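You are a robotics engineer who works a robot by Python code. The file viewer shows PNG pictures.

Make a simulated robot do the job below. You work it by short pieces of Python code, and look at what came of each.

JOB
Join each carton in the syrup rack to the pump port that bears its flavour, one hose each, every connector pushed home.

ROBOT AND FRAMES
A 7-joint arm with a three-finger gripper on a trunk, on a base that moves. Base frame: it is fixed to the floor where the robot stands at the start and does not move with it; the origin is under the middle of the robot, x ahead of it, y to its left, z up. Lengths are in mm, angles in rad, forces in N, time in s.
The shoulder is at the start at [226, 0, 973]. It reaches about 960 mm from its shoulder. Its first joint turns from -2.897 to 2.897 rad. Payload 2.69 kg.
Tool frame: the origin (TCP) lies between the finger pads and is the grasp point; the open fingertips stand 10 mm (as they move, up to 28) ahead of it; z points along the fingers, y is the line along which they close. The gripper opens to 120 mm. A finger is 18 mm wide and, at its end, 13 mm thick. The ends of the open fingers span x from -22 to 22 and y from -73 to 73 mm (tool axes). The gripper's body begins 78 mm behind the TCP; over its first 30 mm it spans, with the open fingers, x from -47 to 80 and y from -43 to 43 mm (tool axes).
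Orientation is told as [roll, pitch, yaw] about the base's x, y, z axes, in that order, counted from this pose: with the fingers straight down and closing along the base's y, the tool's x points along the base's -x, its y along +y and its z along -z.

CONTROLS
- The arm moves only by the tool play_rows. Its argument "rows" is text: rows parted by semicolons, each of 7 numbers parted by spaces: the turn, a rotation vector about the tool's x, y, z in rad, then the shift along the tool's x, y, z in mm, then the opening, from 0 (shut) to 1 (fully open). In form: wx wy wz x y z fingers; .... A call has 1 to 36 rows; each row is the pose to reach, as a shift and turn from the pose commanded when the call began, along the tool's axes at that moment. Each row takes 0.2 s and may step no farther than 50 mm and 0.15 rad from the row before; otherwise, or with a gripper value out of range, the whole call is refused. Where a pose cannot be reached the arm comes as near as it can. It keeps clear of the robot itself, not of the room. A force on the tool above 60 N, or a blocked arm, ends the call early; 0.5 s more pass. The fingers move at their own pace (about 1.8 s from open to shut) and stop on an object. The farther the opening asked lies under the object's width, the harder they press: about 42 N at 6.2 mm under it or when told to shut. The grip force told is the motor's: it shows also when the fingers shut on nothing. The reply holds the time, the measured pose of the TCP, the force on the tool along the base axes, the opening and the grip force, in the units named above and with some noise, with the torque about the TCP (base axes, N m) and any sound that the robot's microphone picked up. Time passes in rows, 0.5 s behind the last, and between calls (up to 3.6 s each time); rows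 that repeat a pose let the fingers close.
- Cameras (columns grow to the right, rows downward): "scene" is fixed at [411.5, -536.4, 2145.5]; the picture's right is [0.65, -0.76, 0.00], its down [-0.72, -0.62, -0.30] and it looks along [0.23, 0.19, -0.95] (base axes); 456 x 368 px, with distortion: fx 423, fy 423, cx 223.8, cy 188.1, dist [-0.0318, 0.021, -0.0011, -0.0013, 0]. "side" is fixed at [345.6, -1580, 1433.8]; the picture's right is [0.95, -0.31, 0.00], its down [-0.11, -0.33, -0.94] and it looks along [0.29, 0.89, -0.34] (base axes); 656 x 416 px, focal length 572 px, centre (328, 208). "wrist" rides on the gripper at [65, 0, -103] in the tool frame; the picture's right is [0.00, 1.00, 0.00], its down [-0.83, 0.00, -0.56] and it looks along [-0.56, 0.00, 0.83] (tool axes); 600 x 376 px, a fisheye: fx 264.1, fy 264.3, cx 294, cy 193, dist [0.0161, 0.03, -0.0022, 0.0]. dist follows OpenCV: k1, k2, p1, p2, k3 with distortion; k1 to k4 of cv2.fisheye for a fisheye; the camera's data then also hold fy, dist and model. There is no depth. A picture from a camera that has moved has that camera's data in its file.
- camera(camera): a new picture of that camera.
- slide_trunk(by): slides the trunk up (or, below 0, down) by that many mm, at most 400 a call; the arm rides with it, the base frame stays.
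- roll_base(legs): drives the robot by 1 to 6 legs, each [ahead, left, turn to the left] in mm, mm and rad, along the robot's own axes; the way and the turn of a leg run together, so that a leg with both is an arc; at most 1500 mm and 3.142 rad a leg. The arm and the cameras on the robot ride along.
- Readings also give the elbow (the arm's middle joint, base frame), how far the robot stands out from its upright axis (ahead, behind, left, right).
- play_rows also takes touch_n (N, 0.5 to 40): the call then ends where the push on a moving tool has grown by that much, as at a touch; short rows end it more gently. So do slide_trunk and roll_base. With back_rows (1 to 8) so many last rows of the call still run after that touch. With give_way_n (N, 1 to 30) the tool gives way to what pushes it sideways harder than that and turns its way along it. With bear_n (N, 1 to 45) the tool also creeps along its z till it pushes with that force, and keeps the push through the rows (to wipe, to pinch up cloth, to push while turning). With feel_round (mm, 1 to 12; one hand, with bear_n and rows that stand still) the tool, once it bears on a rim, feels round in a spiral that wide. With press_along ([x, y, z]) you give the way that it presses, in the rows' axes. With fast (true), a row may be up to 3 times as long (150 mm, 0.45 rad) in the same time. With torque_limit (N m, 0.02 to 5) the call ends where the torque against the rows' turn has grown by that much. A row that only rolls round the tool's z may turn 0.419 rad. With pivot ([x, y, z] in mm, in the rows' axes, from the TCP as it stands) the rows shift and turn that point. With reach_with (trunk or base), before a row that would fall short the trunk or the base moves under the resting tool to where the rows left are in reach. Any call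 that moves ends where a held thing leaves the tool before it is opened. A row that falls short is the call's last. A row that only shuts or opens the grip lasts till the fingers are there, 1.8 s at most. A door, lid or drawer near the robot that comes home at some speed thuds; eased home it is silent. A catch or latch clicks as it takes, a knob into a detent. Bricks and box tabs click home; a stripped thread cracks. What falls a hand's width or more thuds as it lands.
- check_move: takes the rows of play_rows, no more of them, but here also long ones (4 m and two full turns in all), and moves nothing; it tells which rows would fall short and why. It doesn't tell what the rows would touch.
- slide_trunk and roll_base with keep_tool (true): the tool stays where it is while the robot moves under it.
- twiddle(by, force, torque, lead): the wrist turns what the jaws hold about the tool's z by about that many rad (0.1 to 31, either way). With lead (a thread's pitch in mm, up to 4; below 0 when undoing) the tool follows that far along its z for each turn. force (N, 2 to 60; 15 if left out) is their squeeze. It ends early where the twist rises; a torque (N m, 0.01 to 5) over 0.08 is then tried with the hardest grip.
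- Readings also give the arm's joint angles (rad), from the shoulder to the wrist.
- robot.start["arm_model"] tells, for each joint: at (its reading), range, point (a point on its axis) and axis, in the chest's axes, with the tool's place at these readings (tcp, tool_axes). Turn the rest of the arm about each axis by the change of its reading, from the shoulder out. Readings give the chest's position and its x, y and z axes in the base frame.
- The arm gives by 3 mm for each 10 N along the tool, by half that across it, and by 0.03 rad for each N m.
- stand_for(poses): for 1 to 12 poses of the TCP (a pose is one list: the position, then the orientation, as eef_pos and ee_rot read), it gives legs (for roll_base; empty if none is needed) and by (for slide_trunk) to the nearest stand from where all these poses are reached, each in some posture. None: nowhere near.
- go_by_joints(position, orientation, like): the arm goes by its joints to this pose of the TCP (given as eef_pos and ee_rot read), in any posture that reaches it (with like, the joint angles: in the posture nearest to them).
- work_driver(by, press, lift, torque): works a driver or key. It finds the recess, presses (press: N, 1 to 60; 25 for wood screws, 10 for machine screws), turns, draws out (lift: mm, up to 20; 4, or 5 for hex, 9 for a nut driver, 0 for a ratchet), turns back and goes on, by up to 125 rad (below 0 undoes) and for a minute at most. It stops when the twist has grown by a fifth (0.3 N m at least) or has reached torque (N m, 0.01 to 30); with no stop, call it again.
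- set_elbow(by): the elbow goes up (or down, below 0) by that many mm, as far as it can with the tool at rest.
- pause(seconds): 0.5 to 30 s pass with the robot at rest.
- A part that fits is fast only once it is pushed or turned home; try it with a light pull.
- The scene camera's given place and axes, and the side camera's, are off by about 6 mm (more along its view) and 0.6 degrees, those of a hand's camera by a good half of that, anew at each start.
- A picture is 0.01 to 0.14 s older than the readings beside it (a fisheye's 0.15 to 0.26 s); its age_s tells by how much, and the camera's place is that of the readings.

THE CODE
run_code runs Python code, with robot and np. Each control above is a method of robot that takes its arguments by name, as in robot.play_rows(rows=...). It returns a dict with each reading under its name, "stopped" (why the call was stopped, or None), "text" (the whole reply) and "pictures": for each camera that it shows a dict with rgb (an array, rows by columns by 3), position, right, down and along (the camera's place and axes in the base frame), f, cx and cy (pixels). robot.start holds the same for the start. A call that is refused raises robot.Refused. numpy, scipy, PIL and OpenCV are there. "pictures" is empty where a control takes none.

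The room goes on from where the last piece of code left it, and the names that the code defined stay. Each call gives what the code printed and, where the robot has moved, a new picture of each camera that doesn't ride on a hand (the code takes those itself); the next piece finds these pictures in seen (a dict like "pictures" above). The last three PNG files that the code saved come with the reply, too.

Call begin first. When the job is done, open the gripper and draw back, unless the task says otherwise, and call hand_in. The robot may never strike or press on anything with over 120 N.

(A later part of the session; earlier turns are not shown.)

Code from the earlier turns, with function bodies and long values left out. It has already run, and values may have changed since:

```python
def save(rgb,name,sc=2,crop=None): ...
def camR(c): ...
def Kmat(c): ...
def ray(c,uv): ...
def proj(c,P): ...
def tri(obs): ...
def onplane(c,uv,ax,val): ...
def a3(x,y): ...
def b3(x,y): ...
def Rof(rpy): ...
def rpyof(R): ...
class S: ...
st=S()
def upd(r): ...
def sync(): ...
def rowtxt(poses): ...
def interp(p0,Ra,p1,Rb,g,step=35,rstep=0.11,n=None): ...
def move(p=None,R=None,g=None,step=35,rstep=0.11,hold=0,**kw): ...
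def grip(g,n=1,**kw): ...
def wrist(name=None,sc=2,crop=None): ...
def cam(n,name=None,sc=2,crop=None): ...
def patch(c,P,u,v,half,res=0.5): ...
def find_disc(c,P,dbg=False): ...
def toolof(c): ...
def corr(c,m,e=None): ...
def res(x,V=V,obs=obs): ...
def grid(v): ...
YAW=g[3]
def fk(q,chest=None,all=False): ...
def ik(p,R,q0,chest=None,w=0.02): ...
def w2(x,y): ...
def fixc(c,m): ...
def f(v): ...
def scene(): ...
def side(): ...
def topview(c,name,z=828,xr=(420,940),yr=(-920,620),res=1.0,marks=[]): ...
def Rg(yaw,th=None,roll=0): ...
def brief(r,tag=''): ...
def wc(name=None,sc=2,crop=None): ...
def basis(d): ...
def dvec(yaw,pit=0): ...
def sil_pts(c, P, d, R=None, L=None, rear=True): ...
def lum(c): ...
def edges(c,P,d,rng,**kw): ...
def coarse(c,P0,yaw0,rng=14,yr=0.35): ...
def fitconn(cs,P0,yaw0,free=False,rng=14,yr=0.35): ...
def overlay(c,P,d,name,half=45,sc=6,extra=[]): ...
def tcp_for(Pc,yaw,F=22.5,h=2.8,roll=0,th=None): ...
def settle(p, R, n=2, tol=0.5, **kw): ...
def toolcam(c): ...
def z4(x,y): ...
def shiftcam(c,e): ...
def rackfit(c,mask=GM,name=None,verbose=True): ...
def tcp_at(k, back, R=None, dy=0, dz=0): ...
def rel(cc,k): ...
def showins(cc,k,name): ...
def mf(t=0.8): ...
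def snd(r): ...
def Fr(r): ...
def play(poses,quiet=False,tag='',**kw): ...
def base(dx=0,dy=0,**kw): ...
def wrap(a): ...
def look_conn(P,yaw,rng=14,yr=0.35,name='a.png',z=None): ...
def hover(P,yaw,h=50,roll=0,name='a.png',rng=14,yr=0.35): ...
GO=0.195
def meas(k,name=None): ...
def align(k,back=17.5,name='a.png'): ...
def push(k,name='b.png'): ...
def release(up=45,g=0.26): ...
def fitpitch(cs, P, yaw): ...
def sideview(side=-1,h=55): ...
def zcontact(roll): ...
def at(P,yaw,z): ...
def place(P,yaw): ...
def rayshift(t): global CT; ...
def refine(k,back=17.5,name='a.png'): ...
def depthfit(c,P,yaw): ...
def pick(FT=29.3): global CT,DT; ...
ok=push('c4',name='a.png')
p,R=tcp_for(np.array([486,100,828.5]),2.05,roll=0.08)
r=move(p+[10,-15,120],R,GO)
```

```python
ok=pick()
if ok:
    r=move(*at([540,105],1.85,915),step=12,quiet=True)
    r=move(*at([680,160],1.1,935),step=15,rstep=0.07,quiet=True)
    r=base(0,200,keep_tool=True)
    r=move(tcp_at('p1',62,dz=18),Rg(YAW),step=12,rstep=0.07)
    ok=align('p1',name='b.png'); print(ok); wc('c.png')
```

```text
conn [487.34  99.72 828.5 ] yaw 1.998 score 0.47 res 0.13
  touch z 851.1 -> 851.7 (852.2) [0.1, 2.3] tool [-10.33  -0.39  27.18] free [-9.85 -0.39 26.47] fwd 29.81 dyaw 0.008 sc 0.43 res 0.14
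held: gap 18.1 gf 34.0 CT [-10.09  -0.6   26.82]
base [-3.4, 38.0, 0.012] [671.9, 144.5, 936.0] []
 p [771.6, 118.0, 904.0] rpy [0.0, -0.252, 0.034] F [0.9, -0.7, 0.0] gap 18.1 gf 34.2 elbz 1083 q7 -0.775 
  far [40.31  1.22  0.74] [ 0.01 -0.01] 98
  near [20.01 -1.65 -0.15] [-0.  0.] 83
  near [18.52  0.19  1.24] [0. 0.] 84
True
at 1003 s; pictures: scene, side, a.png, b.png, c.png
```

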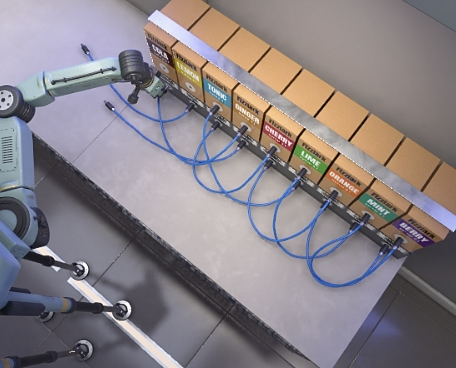

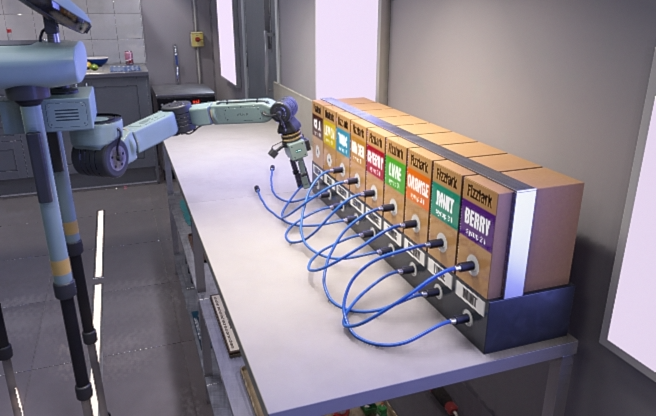

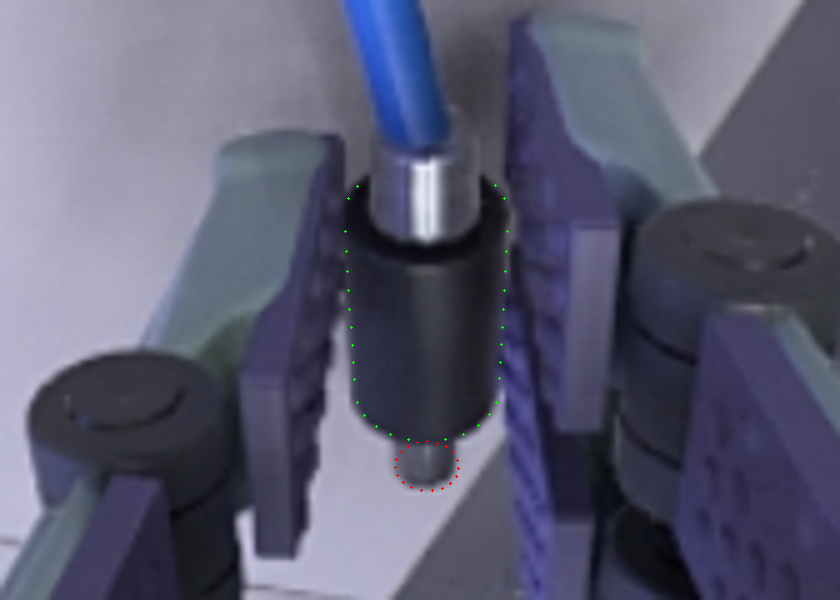

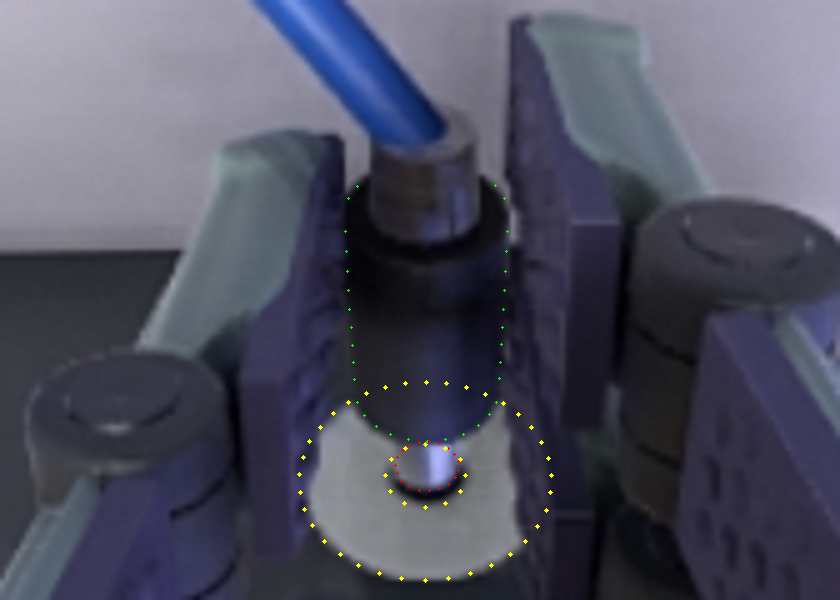

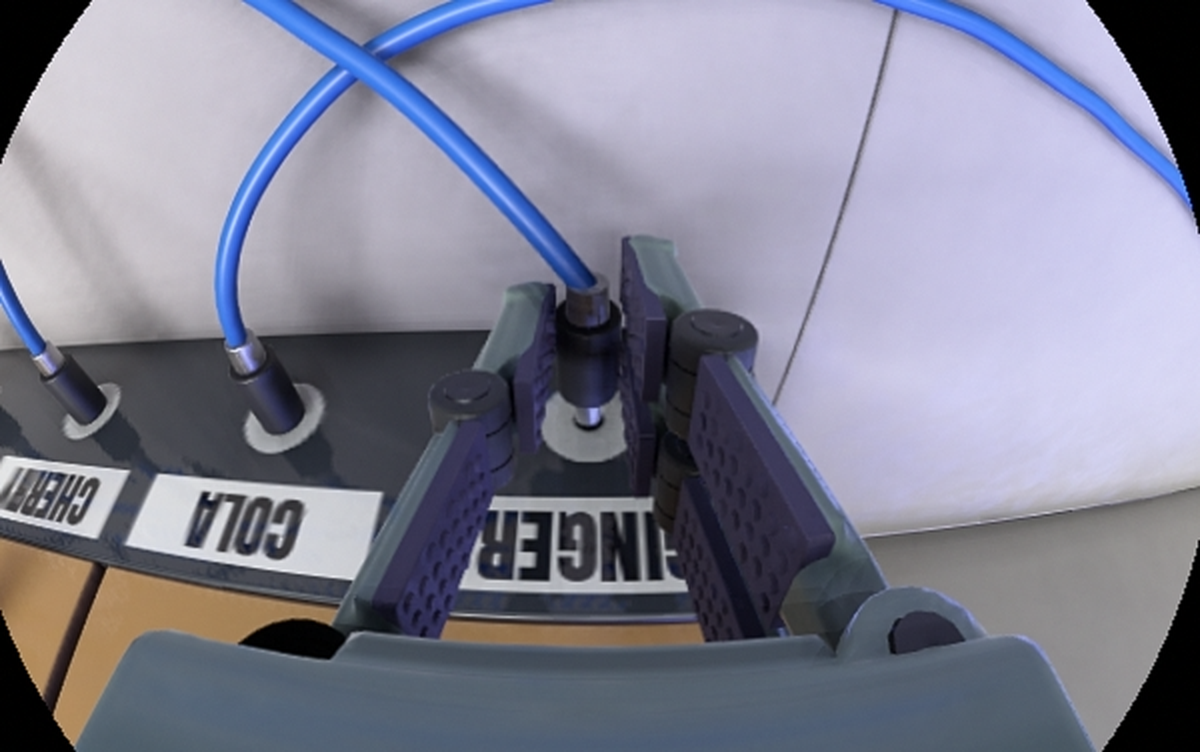

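```python
print(st.F0, mf(2.0)[0], st.r['torque'])
save(side()['rgb'],'a.png',8,(245,140,385,260)); topview(scene(),'b.png',z=860,xr=(600,920),yr=(-330,260),res=0.5);
```

```text
[ 0.14  0.03 -0.27] [-0.07  0.01 -0.18] [-0.01, 0.02, 0.02]
at 1005 s; pictures: scene, side, a.png, b.png
```

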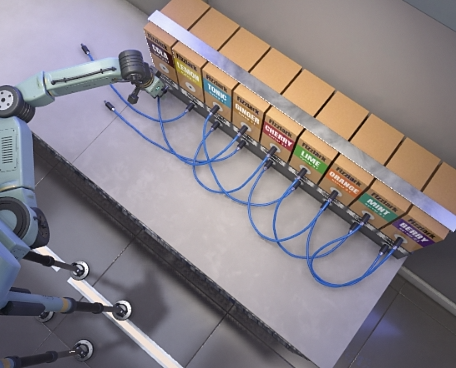

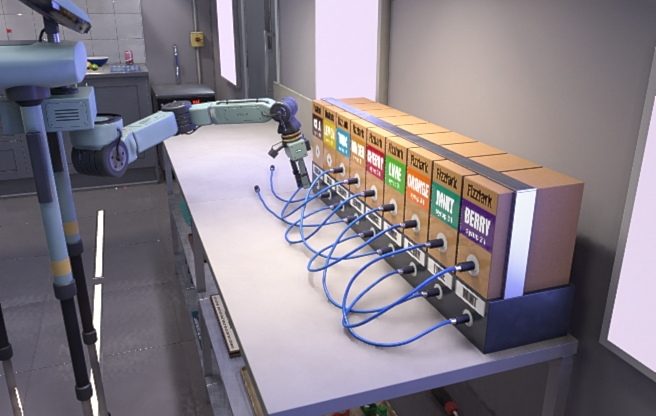

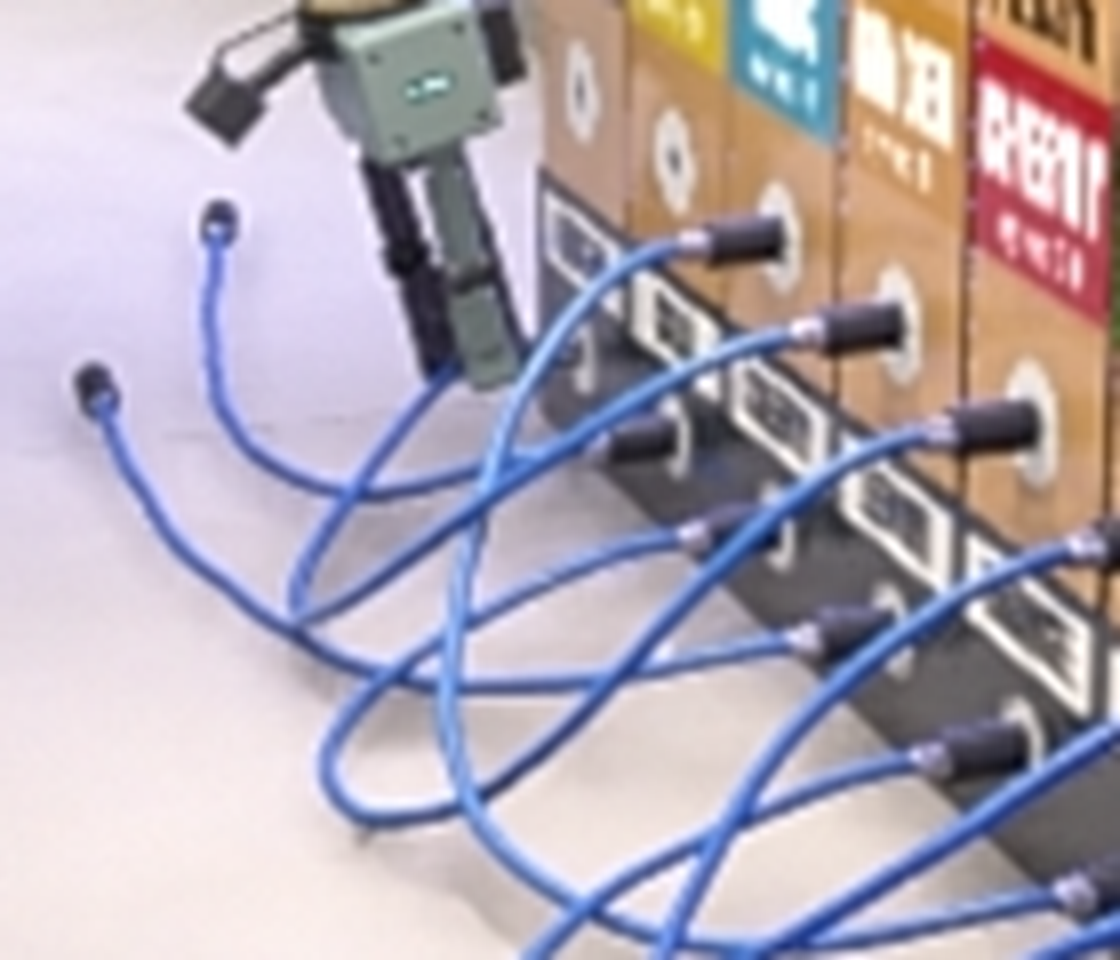

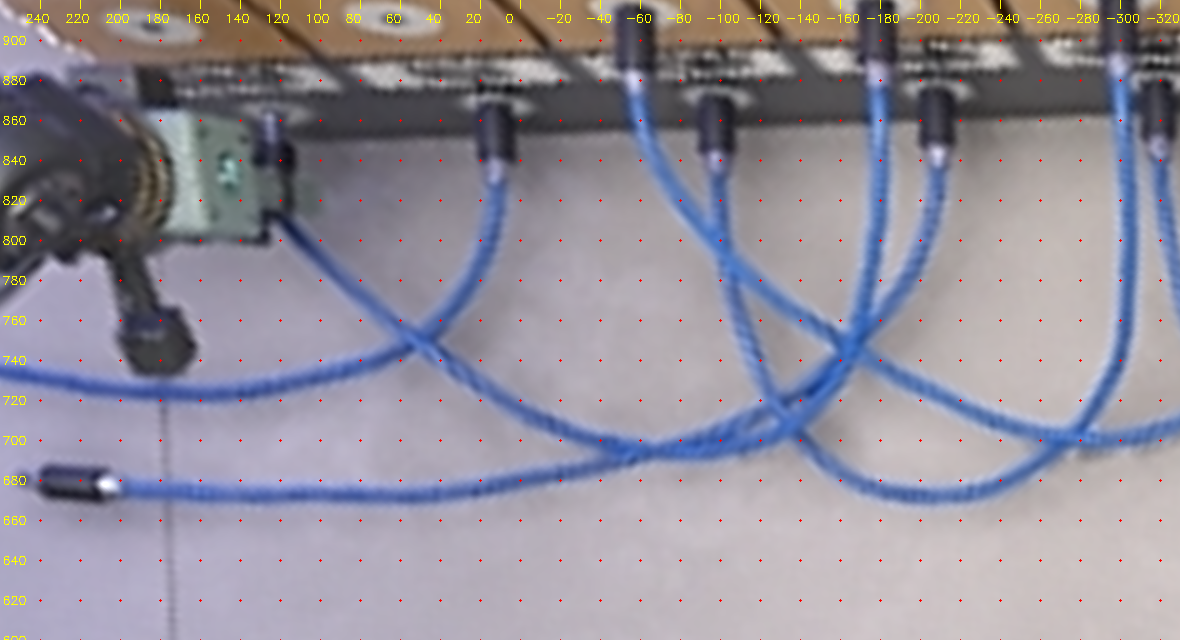

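```python
ok=push('p1',name='c.png'); print(ok)
if ok:
    release(); r=move([720,190,990],Rg(0.9),GO); r=move([685,225,960],Rg(1.53)); hover([684,242],1.53,roll=0.08,rng=16,h=60); brief(st.r)
```

```text
0 F [-0.1  0.2  0.4] rel [17.14  0.03  1.1 ] gap 18.1 
   1 F [-0.1 -0.1 -0.1] rel [15.25  0.24  0.93] gap 18.1 
   2 F [-0.4  0.1 -0.4] rel [13.92  0.49  0.75] gap 18.1 
   3 F [-2.   0.4 -0.2] rel [13.16  0.58  0.92] gap 18.1 
   4 F [-3.1  0.9  0.3] rel [12.31  0.57  0.86] gap 18.1 
   5 F [-4.6  0.6 -0. ] rel [11.37  0.58  0.81] gap 18.1 
   6 F [-3.1  1.2  0.4] rel [9.68 0.67 0.98] gap 18.1 
   7 F [-3.9  0.8  0.3] rel [8.4  0.68 0.91] gap 18.1 
   8 F [-7.1  1.5  0.1] rel [7.8  0.76 1.18] gap 18.1 
   9 F [-9.5  1.   1.4] rel [6.81 0.78 1.03] gap 18.1 
   10 F [-10.7   0.7   0.5] rel [6.61 0.9  1.14] gap 18.1 
   11 F [-11.9   1.6   0.2] rel [6.14 0.86 1.2 ] gap 18.1 
   12 F [-9.9  0.8  1.4] rel [3.75 0.83 0.98] gap 18.1 
   ['heard: snap']
   13 F [-9.7  1.   1.9] rel [3.29 1.11 1.14] gap 18.1 SNAP
   14 F [-11.3   0.4   0.1] rel [1.81 1.01 1.03] gap 18.1 
   15 F [-13.2   1.    0.1] rel [1.78 0.98 1.03] gap 18.1 
   16 F [-17.4   1.9   0.2] rel [1.93 1.08 1.2 ] gap 18.1 
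   17 F [-23.9   1.6   2.1] rel [1.78 1.01 1.06] gap 18.1 
  torque [0.02, 0.43, 0.15]
  pull [ 5.4  1.3 -0. ] rel [1.69 0.92 0.77] moved -0.09
False
at 1021 s; pictures: scene, side, c.png
```

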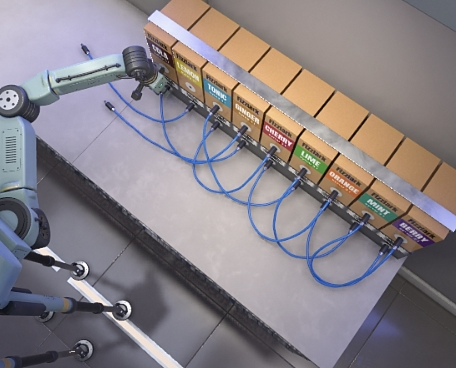

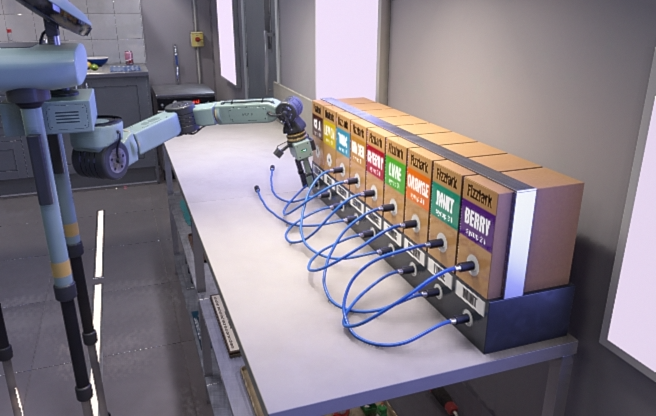

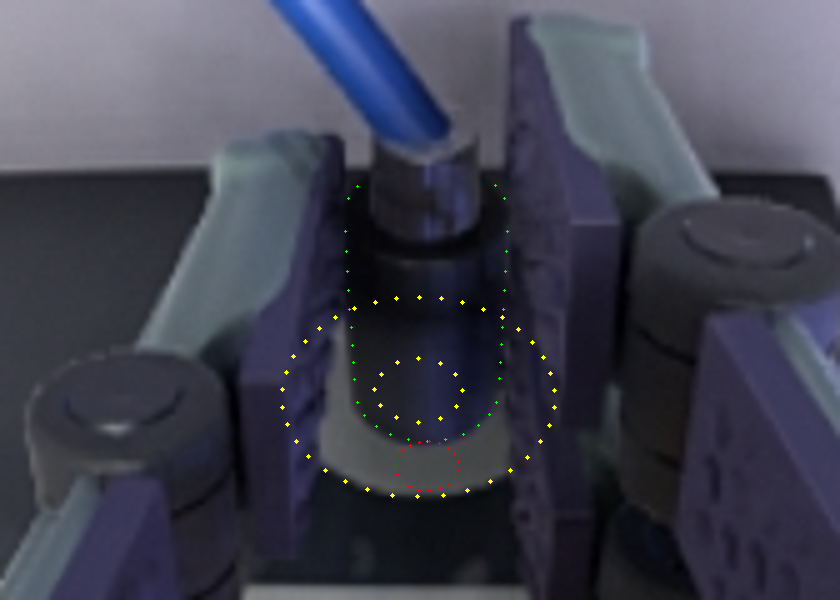

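```python
release(); r=move([720,190,990],Rg(0.9),GO); r=move([685,225,960],Rg(1.53)); hover([684,242],1.53,roll=0.08,rng=16,h=60); brief(st.r)
```

```text
p [771.8, 120.5, 945.8] rpy [0.002, -0.254, 0.032] F [0.6, -0.3, -0.7] gap 30.7 gf 0.0 elbz 1102 q7 -0.749 
 p [720.9, 189.0, 989.5] rpy [-0.003, -0.247, 0.896] F [-0.1, 0.2, 0.3] gap 23.5 gf 0.0 elbz 1154 q7 -1.527 
 p [683.5, 224.6, 958.5] rpy [-0.003, -0.251, 1.53] F [-0.1, 0.1, -0.1] gap 23.5 gf 0.0 elbz 1159 q7 -2.114 
  conn [686.86 241.16 828.5 ] yaw 1.489 score 0.48 res 0.10
 p [684.5, 225.1, 911.3] rpy [0.088, -0.247, 1.509] F [-0.1, 0.3, 0.4] gap 23.5 gf 0.1 elbz 1133 q7 -2.112 ['mean force: [0.01, 0.26, -0.16]']
at 1029 s; pictures: scene, side, a.png, b.png
```

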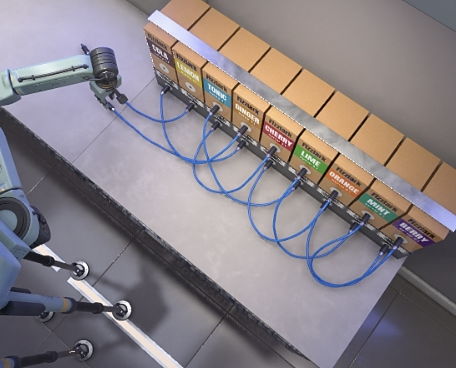

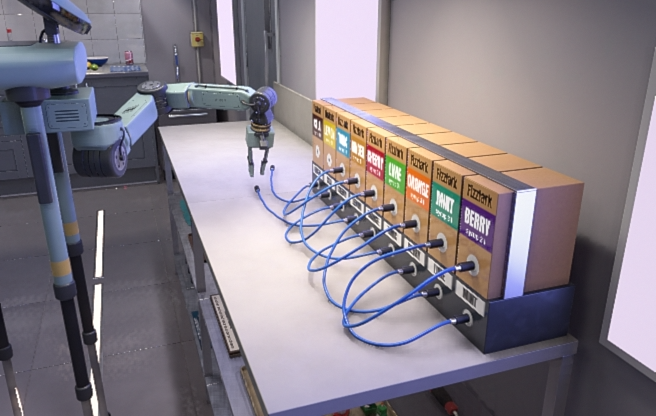

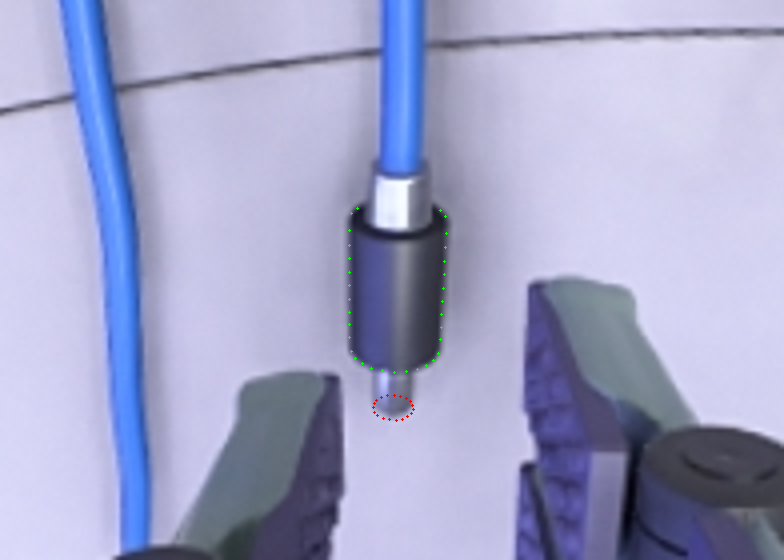

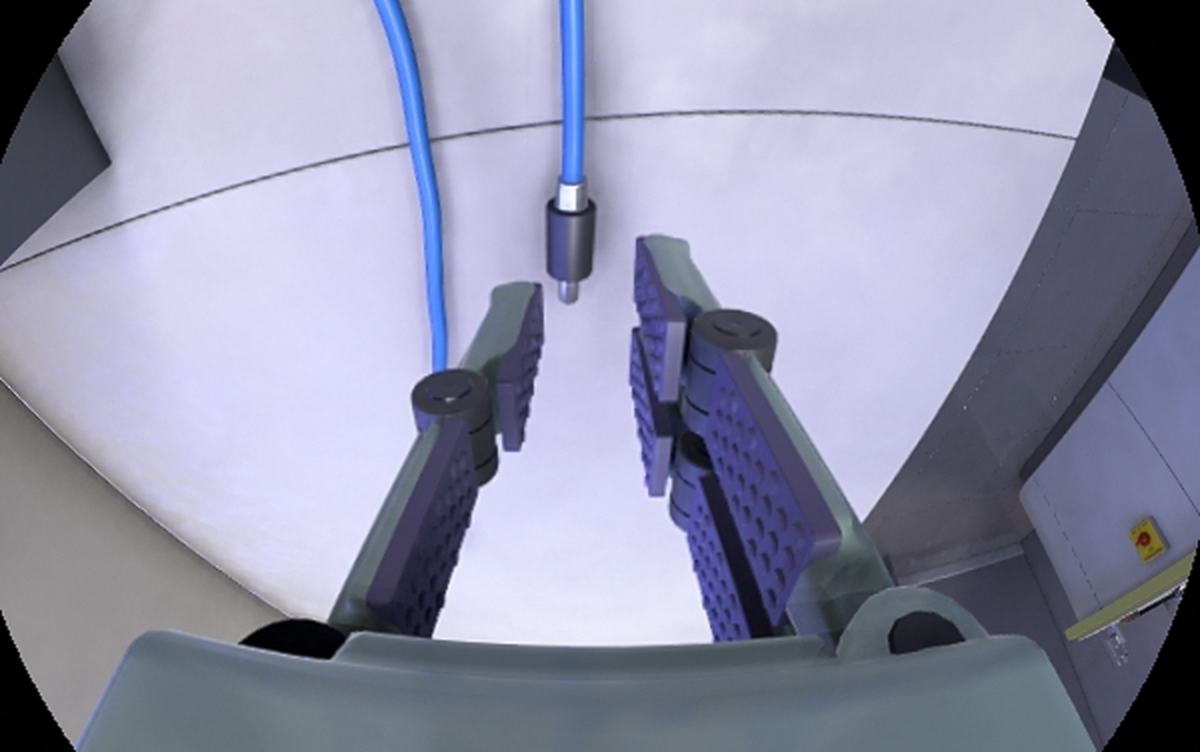

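```python
ok=pick()
if ok:
    for P,yw,z in [([610,170],1.55,872),([575,110],1.5,900),([600,65],1.25,1010),([690,25],0.7,1030)]:
        r=move(*at(P,yw,z),step=10,rstep=0.07,hold=2,touch_n=6,quiet=True); print(P,r['mean force'] if 'mean force' in r else r['force'],r['stopped'])
        if r['stopped']: break
    else:
        r=move(tcp_at('c2',45,dz=5),Rg(YAW),step=10,rstep=0.07,hold=2,touch_n=6)
        if not r['stopped']: ok=align('c2',name='b.png'); print(ok,st.F0); wc('c.png')
```

```text
conn [684.39 240.92 828.5 ] yaw 1.489 score 0.46 res 0.14
  touch z 851.9 -> 851.8 (852.2) [-0.6, 2.3] tool [-9.72 -0.86 26.98] free [-9.12 -0.84 26.09] fwd 29.09 dyaw 0.002 sc 0.45 res 0.16
held: gap 18.4 gf 34.2 CT [-9.42 -0.6  26.54]
[610, 170] [-0.24, 0.03, -0.45] None
[575, 110] [-0.08, 0.11, -0.47] None
[600, 65] [0.42, 0.69, -0.05] None
[690, 25] [0.41, -0.24, -0.31] None
 p [790.6, 8.6, 1001.5] rpy [-0.001, -0.25, 0.036] F [0.0, -0.2, -0.1] gap 18.4 gf 34.7 elbz 1120 q7 -0.908 ['mean force: [0.33, 0.43, -0.49]']
  far [39.78 -0.93  1.39] [ 0. -0.] 220
  near [20.36  0.79  0.58] [ 0.01 -0.  ] 185
  near [17.54  0.74  0.64] [ 0.01 -0.  ] 192
True [ 0.04 -0.   -0.42]
at 1067 s; pictures: scene, side, a.png, b.png, c.png
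```

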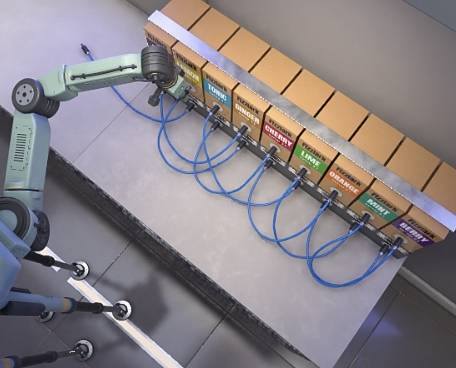

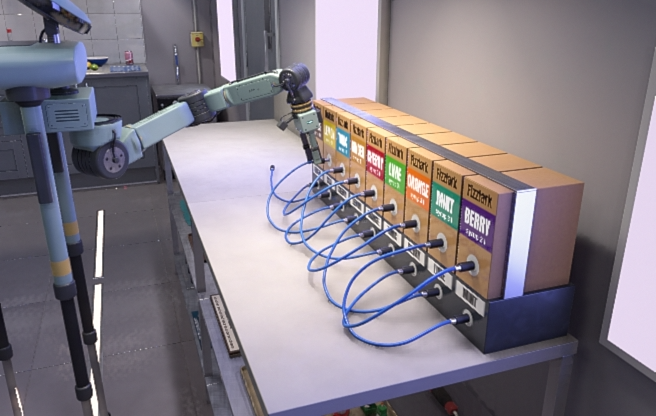

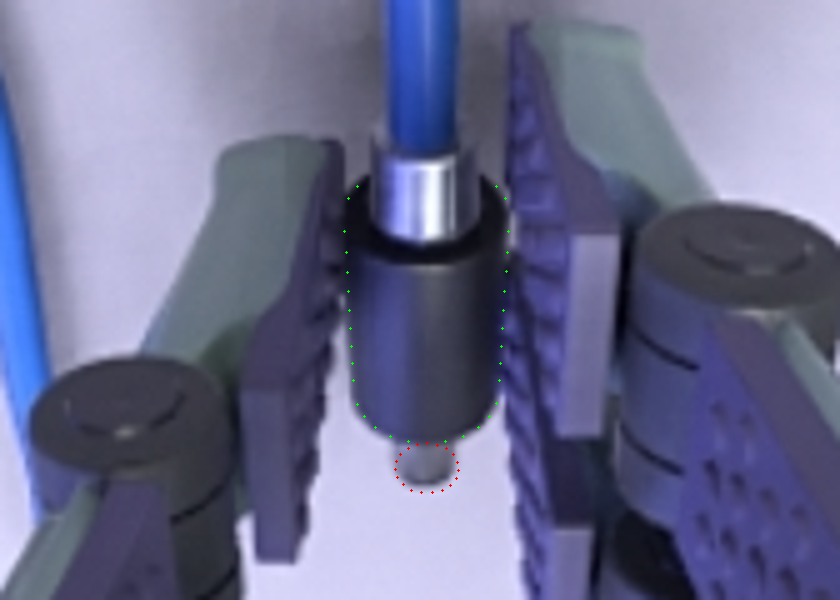

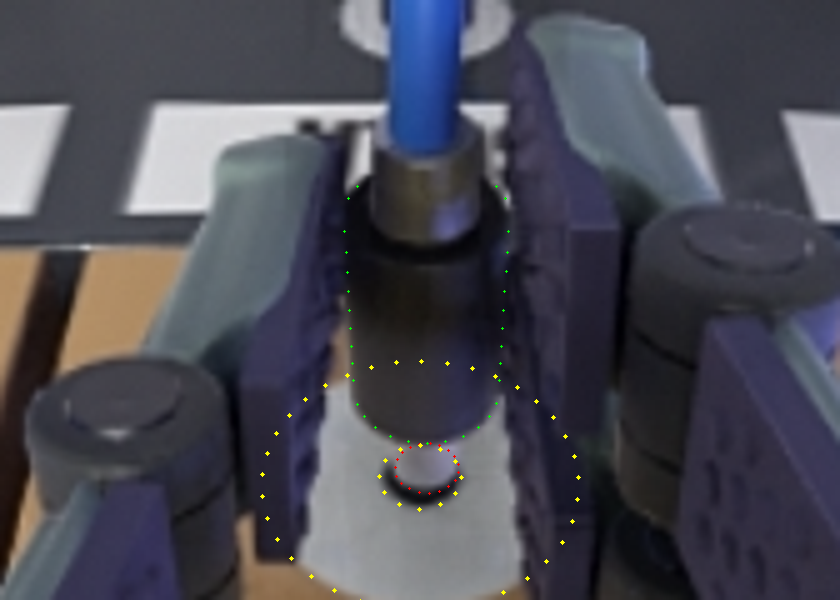

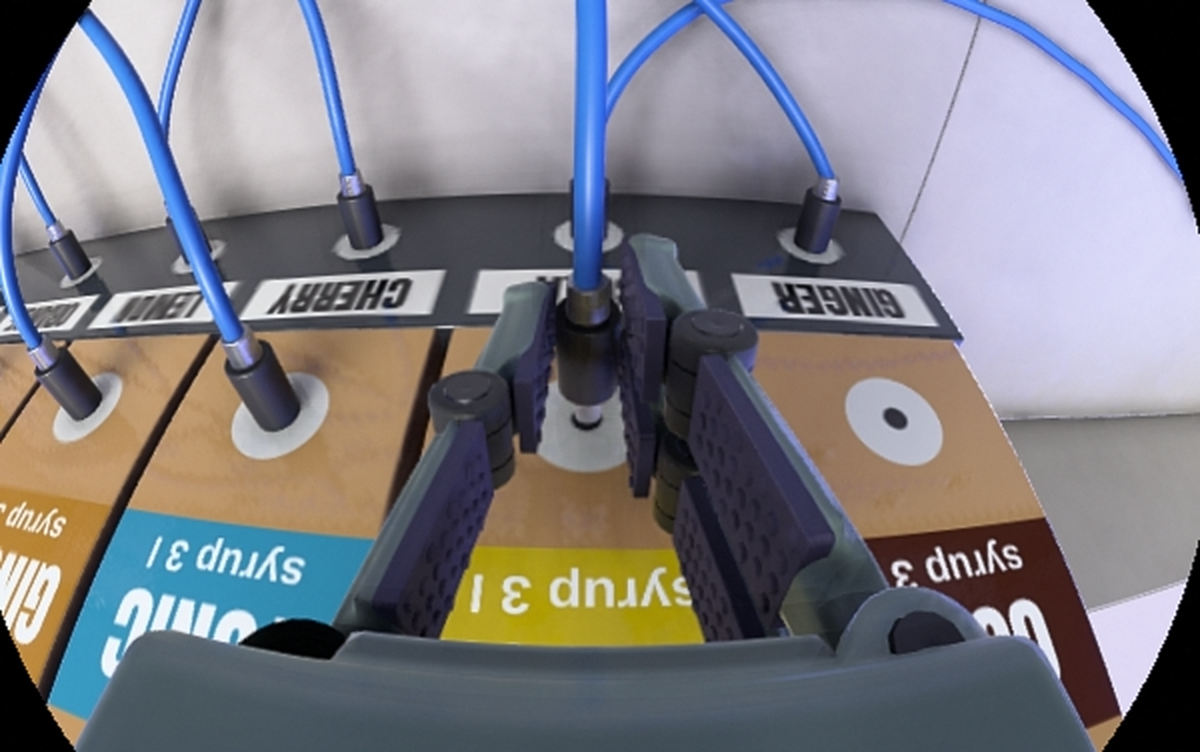

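```python
ok=push('c2',name='c.png'); print(ok)
if ok:
    release(); r=move([710,170,1070],Rg(0.7),GO); r=base(0,200); r=move([770,440,970],Rg(1.3)); hover([790,474],1.3,roll=0.08,rng=16,h=60); brief(st.r)
```

```text
0 F [-0.1  0.1  0.1] rel [16.12  0.59  1.43] gap 18.4 
   1 F [-0.1 -0.   0.3] rel [15.31  1.24  1.48] gap 18.4 
   2 F [-0.8  0.  -0.2] rel [13.39  0.43  1.19] gap 18.4 
   3 F [-2.2  0.7  0.6] rel [12.47  0.43  1.22] gap 18.4 
   4 F [-3.2  0.6 -0.5] rel [11.85  0.44  1.2 ] gap 18.4 
   5 F [-3.7  1.   1.1] rel [9.93 0.36 1.2 ] gap 18.4 
   6 F [-3.3  0.1  0.3] rel [8.58 0.47 1.2 ] gap 18.4 
   7 F [-4.3  0.1 -0.2] rel [7.76 0.44 1.24] gap 18.4 
   8 F [-6.8  1.6  0.4] rel [7.11 0.36 1.29] gap 18.4 
   9 F [-9.   0.9  1. ] rel [6.39 0.47 1.24] gap 18.4 
   10 F [-11.9   1.2   0.8] rel [5.52 0.47 1.34] gap 18.4 
   11 F [-11.4   0.8   1.5] rel [4.03 0.44 1.32] gap 18.4 
   ['heard: snap']
   12 F [-10.1  -0.2   1.5] rel [2.86 0.5  1.28] gap 18.4 SNAP
   13 F [-10.4   0.   -0.8] rel [1.3  0.53 1.27] gap 18.4 
   14 F [-13.1  -0.3   0.5] rel [1.27 0.54 1.25] gap 18.4 
   15 F [-16.4   0.2   0.2] rel [1.21 0.61 1.18] gap 18.4 
   16 F [-19.    1.1   0.4] rel [1.18 0.68 1.07] gap 18.4 
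   17 F [-22.9   2.2   0. ] rel [1.07 0.61 0.89] gap 18.4 
  torque [0.06, 0.46, 0.09]
  pull [ 3.7 -0.1  0.5] rel [1.11 0.64 0.7 ] moved 0.04
True
 p [773.8, 10.4, 1055.3] rpy [-0.001, -0.254, 0.038] F [0.0, -0.1, -0.3] gap 31.0 gf 0.1 elbz 1147 q7 -0.902 
 p [712.0, 170.3, 1069.8] rpy [-0.003, -0.249, 0.696] F [0.1, 0.7, -0.6] gap 23.8 gf 0.1 elbz 1159 q7 -1.332 
base [-5.1, 237.7, 0.004] [711.4, 368.9, 1069.7] []
 p [768.9, 440.0, 971.1] rpy [0.005, -0.248, 1.303] F [-1.2, 0.0, 0.6] gap 23.8 gf 0.2 elbz 1119 q7 -1.744 
  conn [790.81 477.41 828.5 ] yaw 1.298 score 0.48 res 0.26
 p [787.1, 457.4, 913.6] rpy [0.082, -0.248, 1.286] F [-0.2, -0.7, 0.6] gap 23.8 gf 0.0 elbz 1096 q7 -1.679 ['mean force: [0.4, 0.33, -0.62]']
at 1093 s; pictures: scene, side, c.png, a.png, b.png
```

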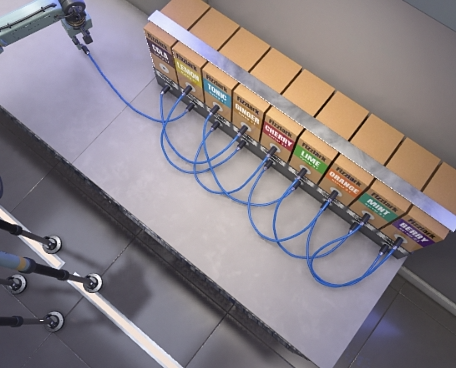

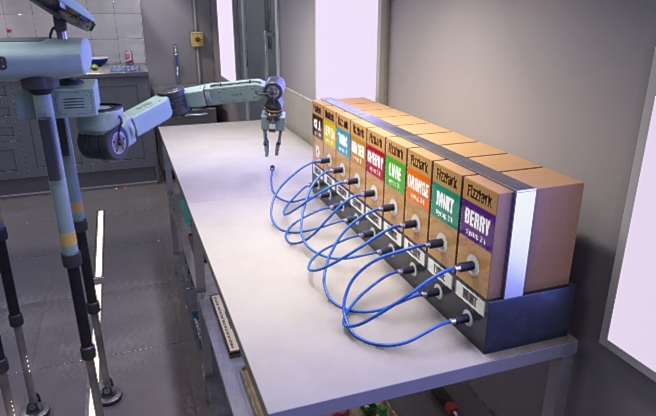

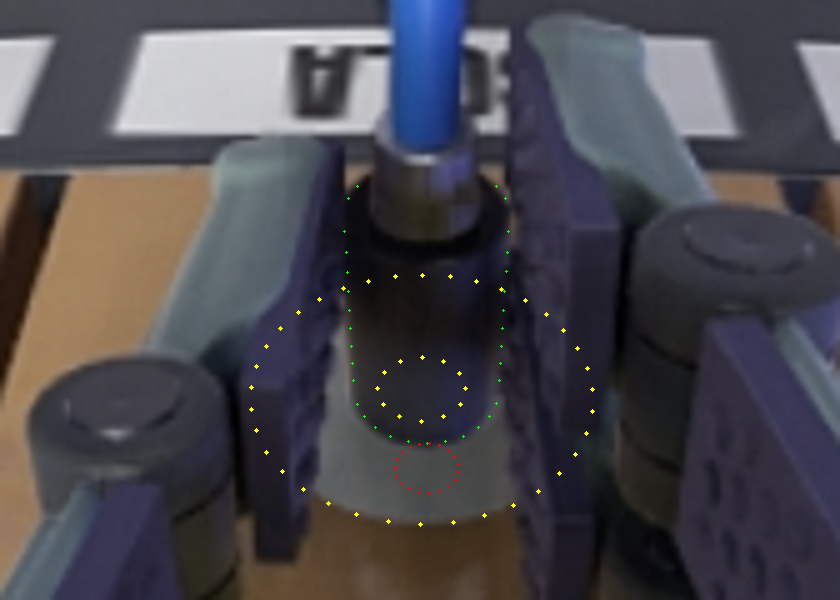

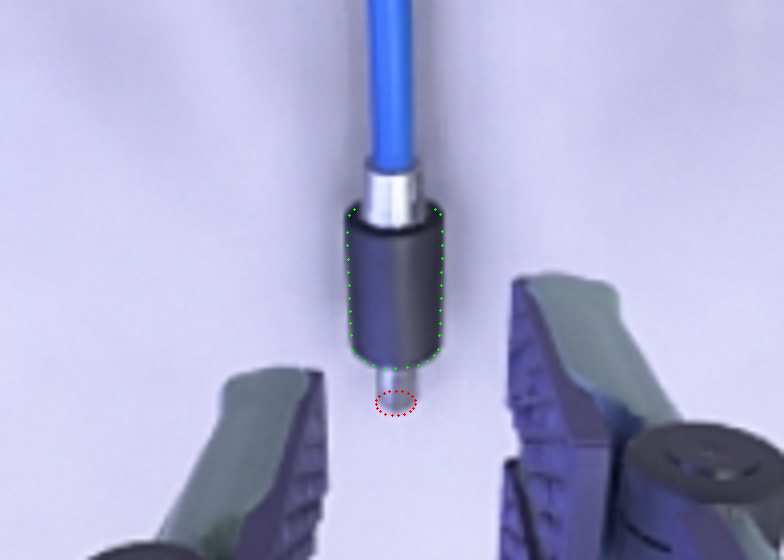

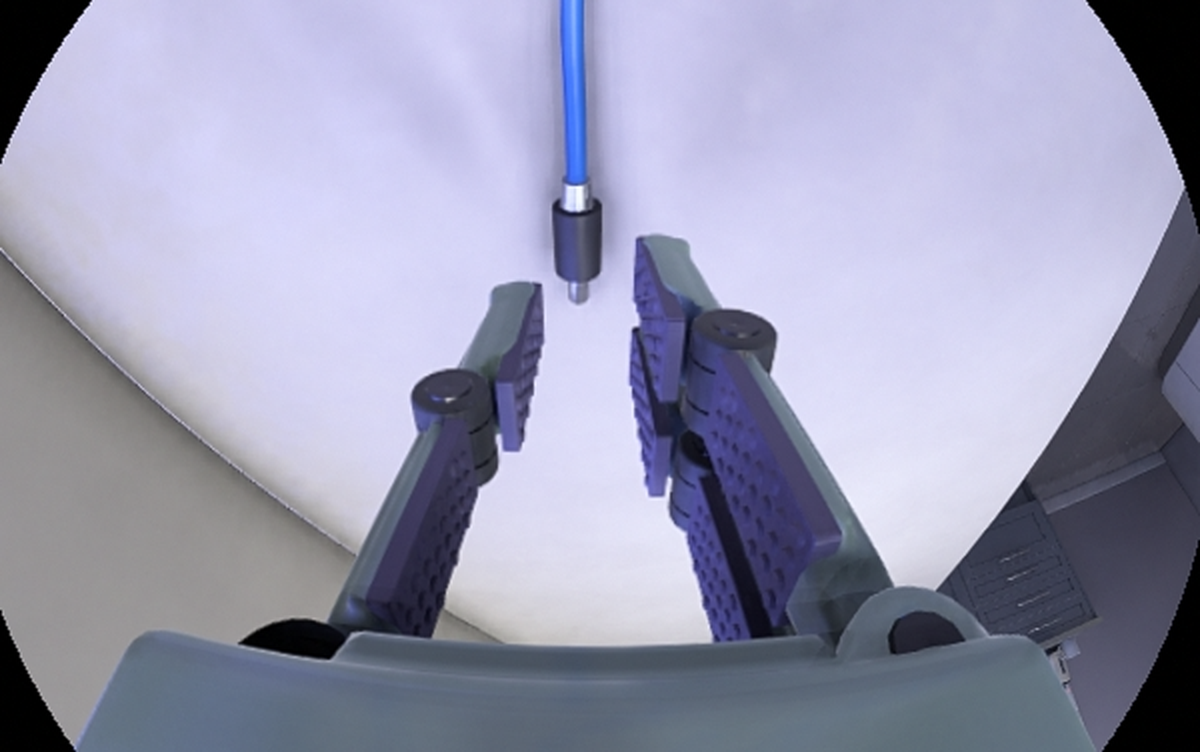

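```python
ok=pick()
if ok:
    for P,yw,z in [([700,425],1.4,880),([625,330],1.35,920),([645,230],0.9,1000),([715,150],0.4,1020)]:
        r=move(*at(P,yw,z),step=10,rstep=0.07,hold=2,touch_n=6,quiet=True); print(P,r['mean force'] if 'mean force' in r else r['force'],r['stopped'])
        if r['stopped']: break
    else:
        r=move(tcp_at('c1',45,dz=5),Rg(YAW),step=10,rstep=0.07,hold=2,touch_n=6)
        if not r['stopped']: ok=align('c1',name='b.png'); print(ok,st.F0); wc('c.png')
```

```text
conn [791.08 474.55 828.5 ] yaw 1.304 score 0.48 res 0.15
  touch z 851.9 -> 851.8 (852.2) [-0.1, 2.3] tool [-10.39  -0.34  27.16] free [-9.6  -0.33 25.99] fwd 29.66 dyaw 0.008 sc 0.45 res 0.17
held: gap 18.0 gf 34.3 CT [-10.    -0.6   26.57]
[700, 425] [-0.37, -0.03, -0.27] None
[625, 330] [0.26, 0.24, 0.5] None
[645, 230] [0.44, 0.19, 0.15] None
[715, 150] [-0.16, -0.03, -0.71] None
 p [789.1, 120.0, 1001.7] rpy [0.002, -0.248, 0.03] F [1.1, 0.9, -1.5] gap 18.0 gf 34.3 elbz 1135 q7 -1.038 ['mean force: [-0.03, 0.41, -0.35]']
  far [39.18  1.17  0.49] [ 0. -0.] 135
  near [21.69 -0.23  1.01] [ 0. -0.] 115
  near [18.23 -0.02  0.94] [ 0. -0.] 117
  near [17.34  0.72  0.82] [ 0. -0.] 122
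True [-0.38  0.05  0.04]
at 1133 s; pictures: scene, side, a.png, b.png, c.png
```

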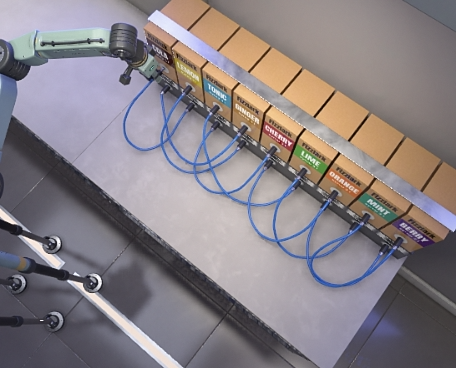

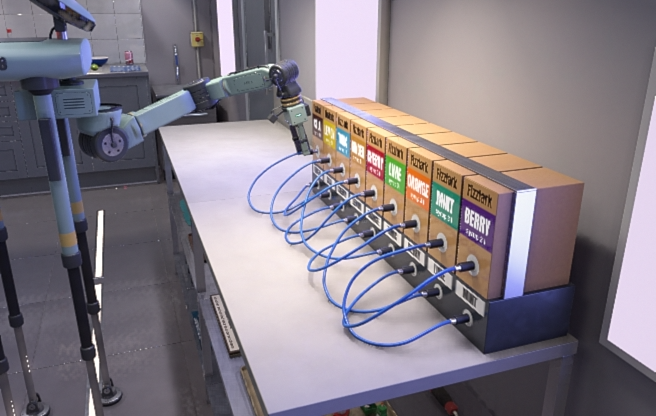

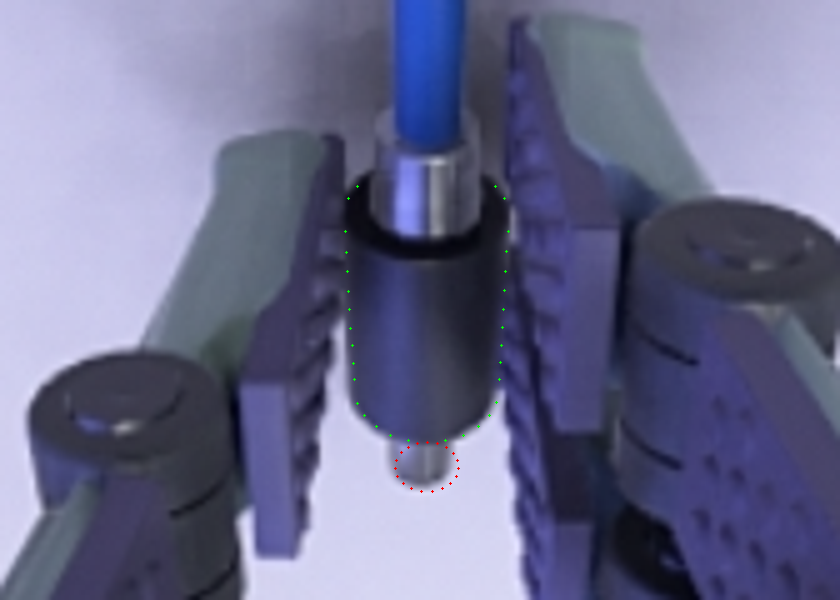

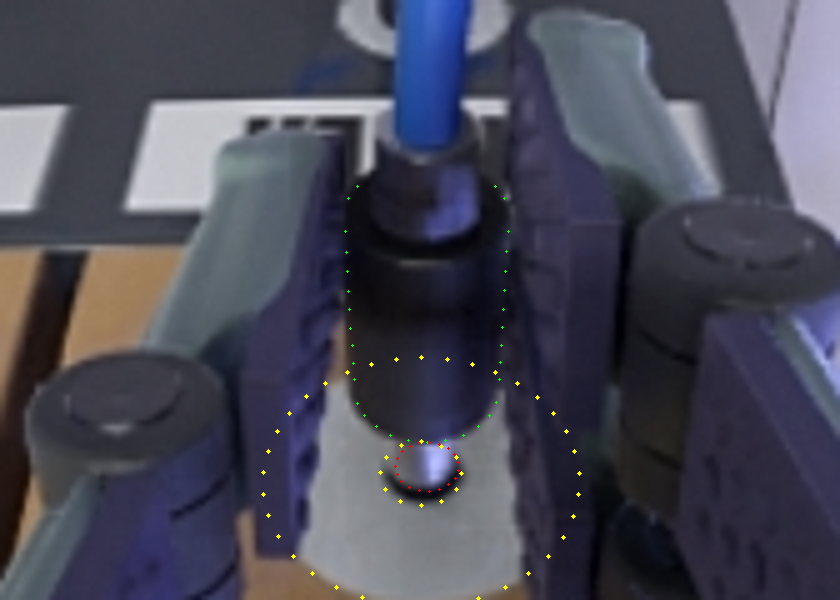

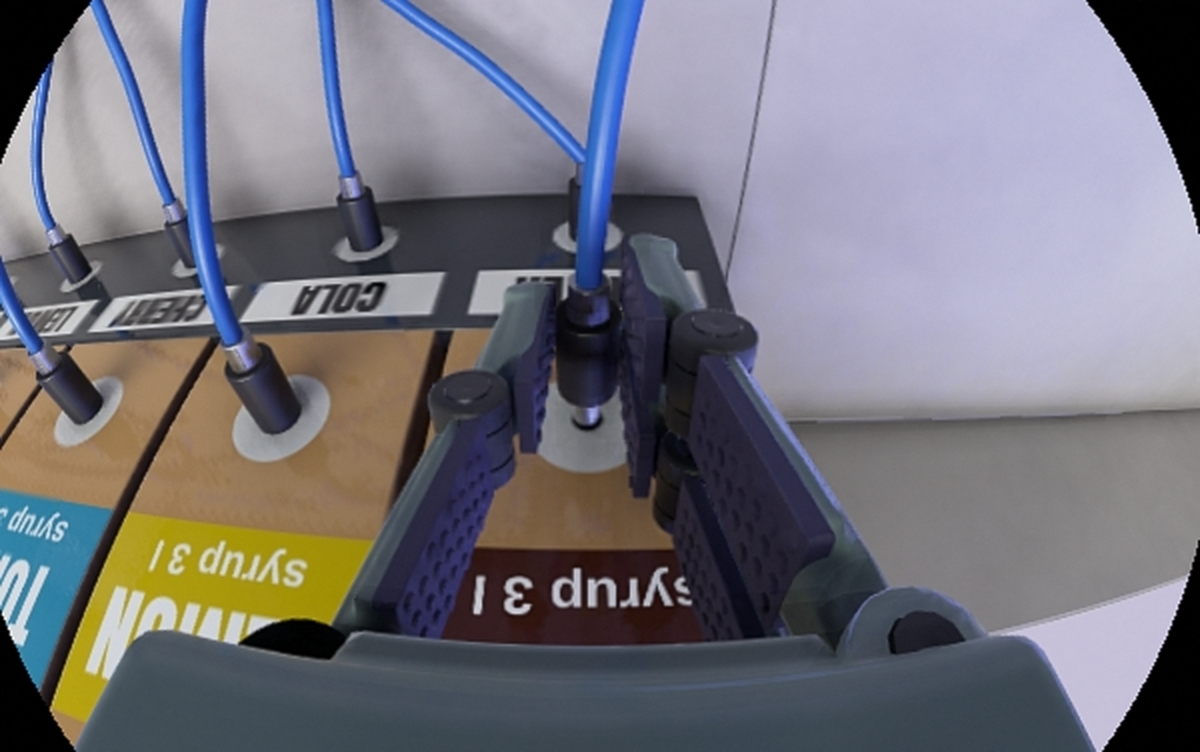

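```python
ok=push('c1',name='c.png'); print(ok)
```

```text
0 F [ 0.6 -0.3 -0.2] rel [15.72  0.53  0.94] gap 18.0 
   1 F [0.2 0.7 0.2] rel [14.51  0.47  0.92] gap 18.0 
   2 F [-0.5  1.3  0.5] rel [13.4   1.    1.09] gap 18.0 
   3 F [-1.5  1.1 -0.3] rel [12.6  1.   1.2] gap 18.0 
   4 F [-3.   2.9 -0.2] rel [11.63  0.97  1.19] gap 18.0 
   5 F [-2.6  1.9 -0.2] rel [9.67 1.02 1.21] gap 18.0 
   6 F [-2.7  2.3 -0.1] rel [8.41 0.98 1.2 ] gap 18.0 
   7 F [-4.7  2.6 -0.5] rel [7.46 0.98 1.23] gap 18.0 
   8 F [-7.9  3.1  1.4] rel [6.58 0.98 1.21] gap 18.0 
   9 F [-8.4  3.3  1.3] rel [6.17 1.   1.16] gap 18.0 
   10 F [-9.9  1.2 -1. ] rel [5.93 1.09 1.2 ] gap 18.0 
   11 F [-12.4   1.8  -0.7] rel [5.22 1.04 1.34] gap 18.0 
   12 F [-10.2   1.6   0.8] rel [3.37 1.01 1.24] gap 18.0 
   ['heard: snap']
   13 F [-9.4  1.9  0.8] rel [1.92 1.02 1.35] gap 18.0 SNAP
   14 F [-12.    2.3   1.1] rel [1.21 1.   1.24] gap 18.0 
   15 F [-14.4   2.6   0.7] rel [1.2  0.97 1.26] gap 18.0 
   16 F [-18.3   3.4   0.7] rel [1.13 0.92 1.26] gap 18.0 
   17 F [-20.2   2.7   2.2] rel [1.08 0.86 1.15] gap 18.0 
  torque [0.04, 0.39, 0.23]
  pull [ 5.9 -2.6  2.3] rel [1.3  1.02 0.95] moved 0.22
True
at 1151 s; pictures: scene, side, c.png
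```

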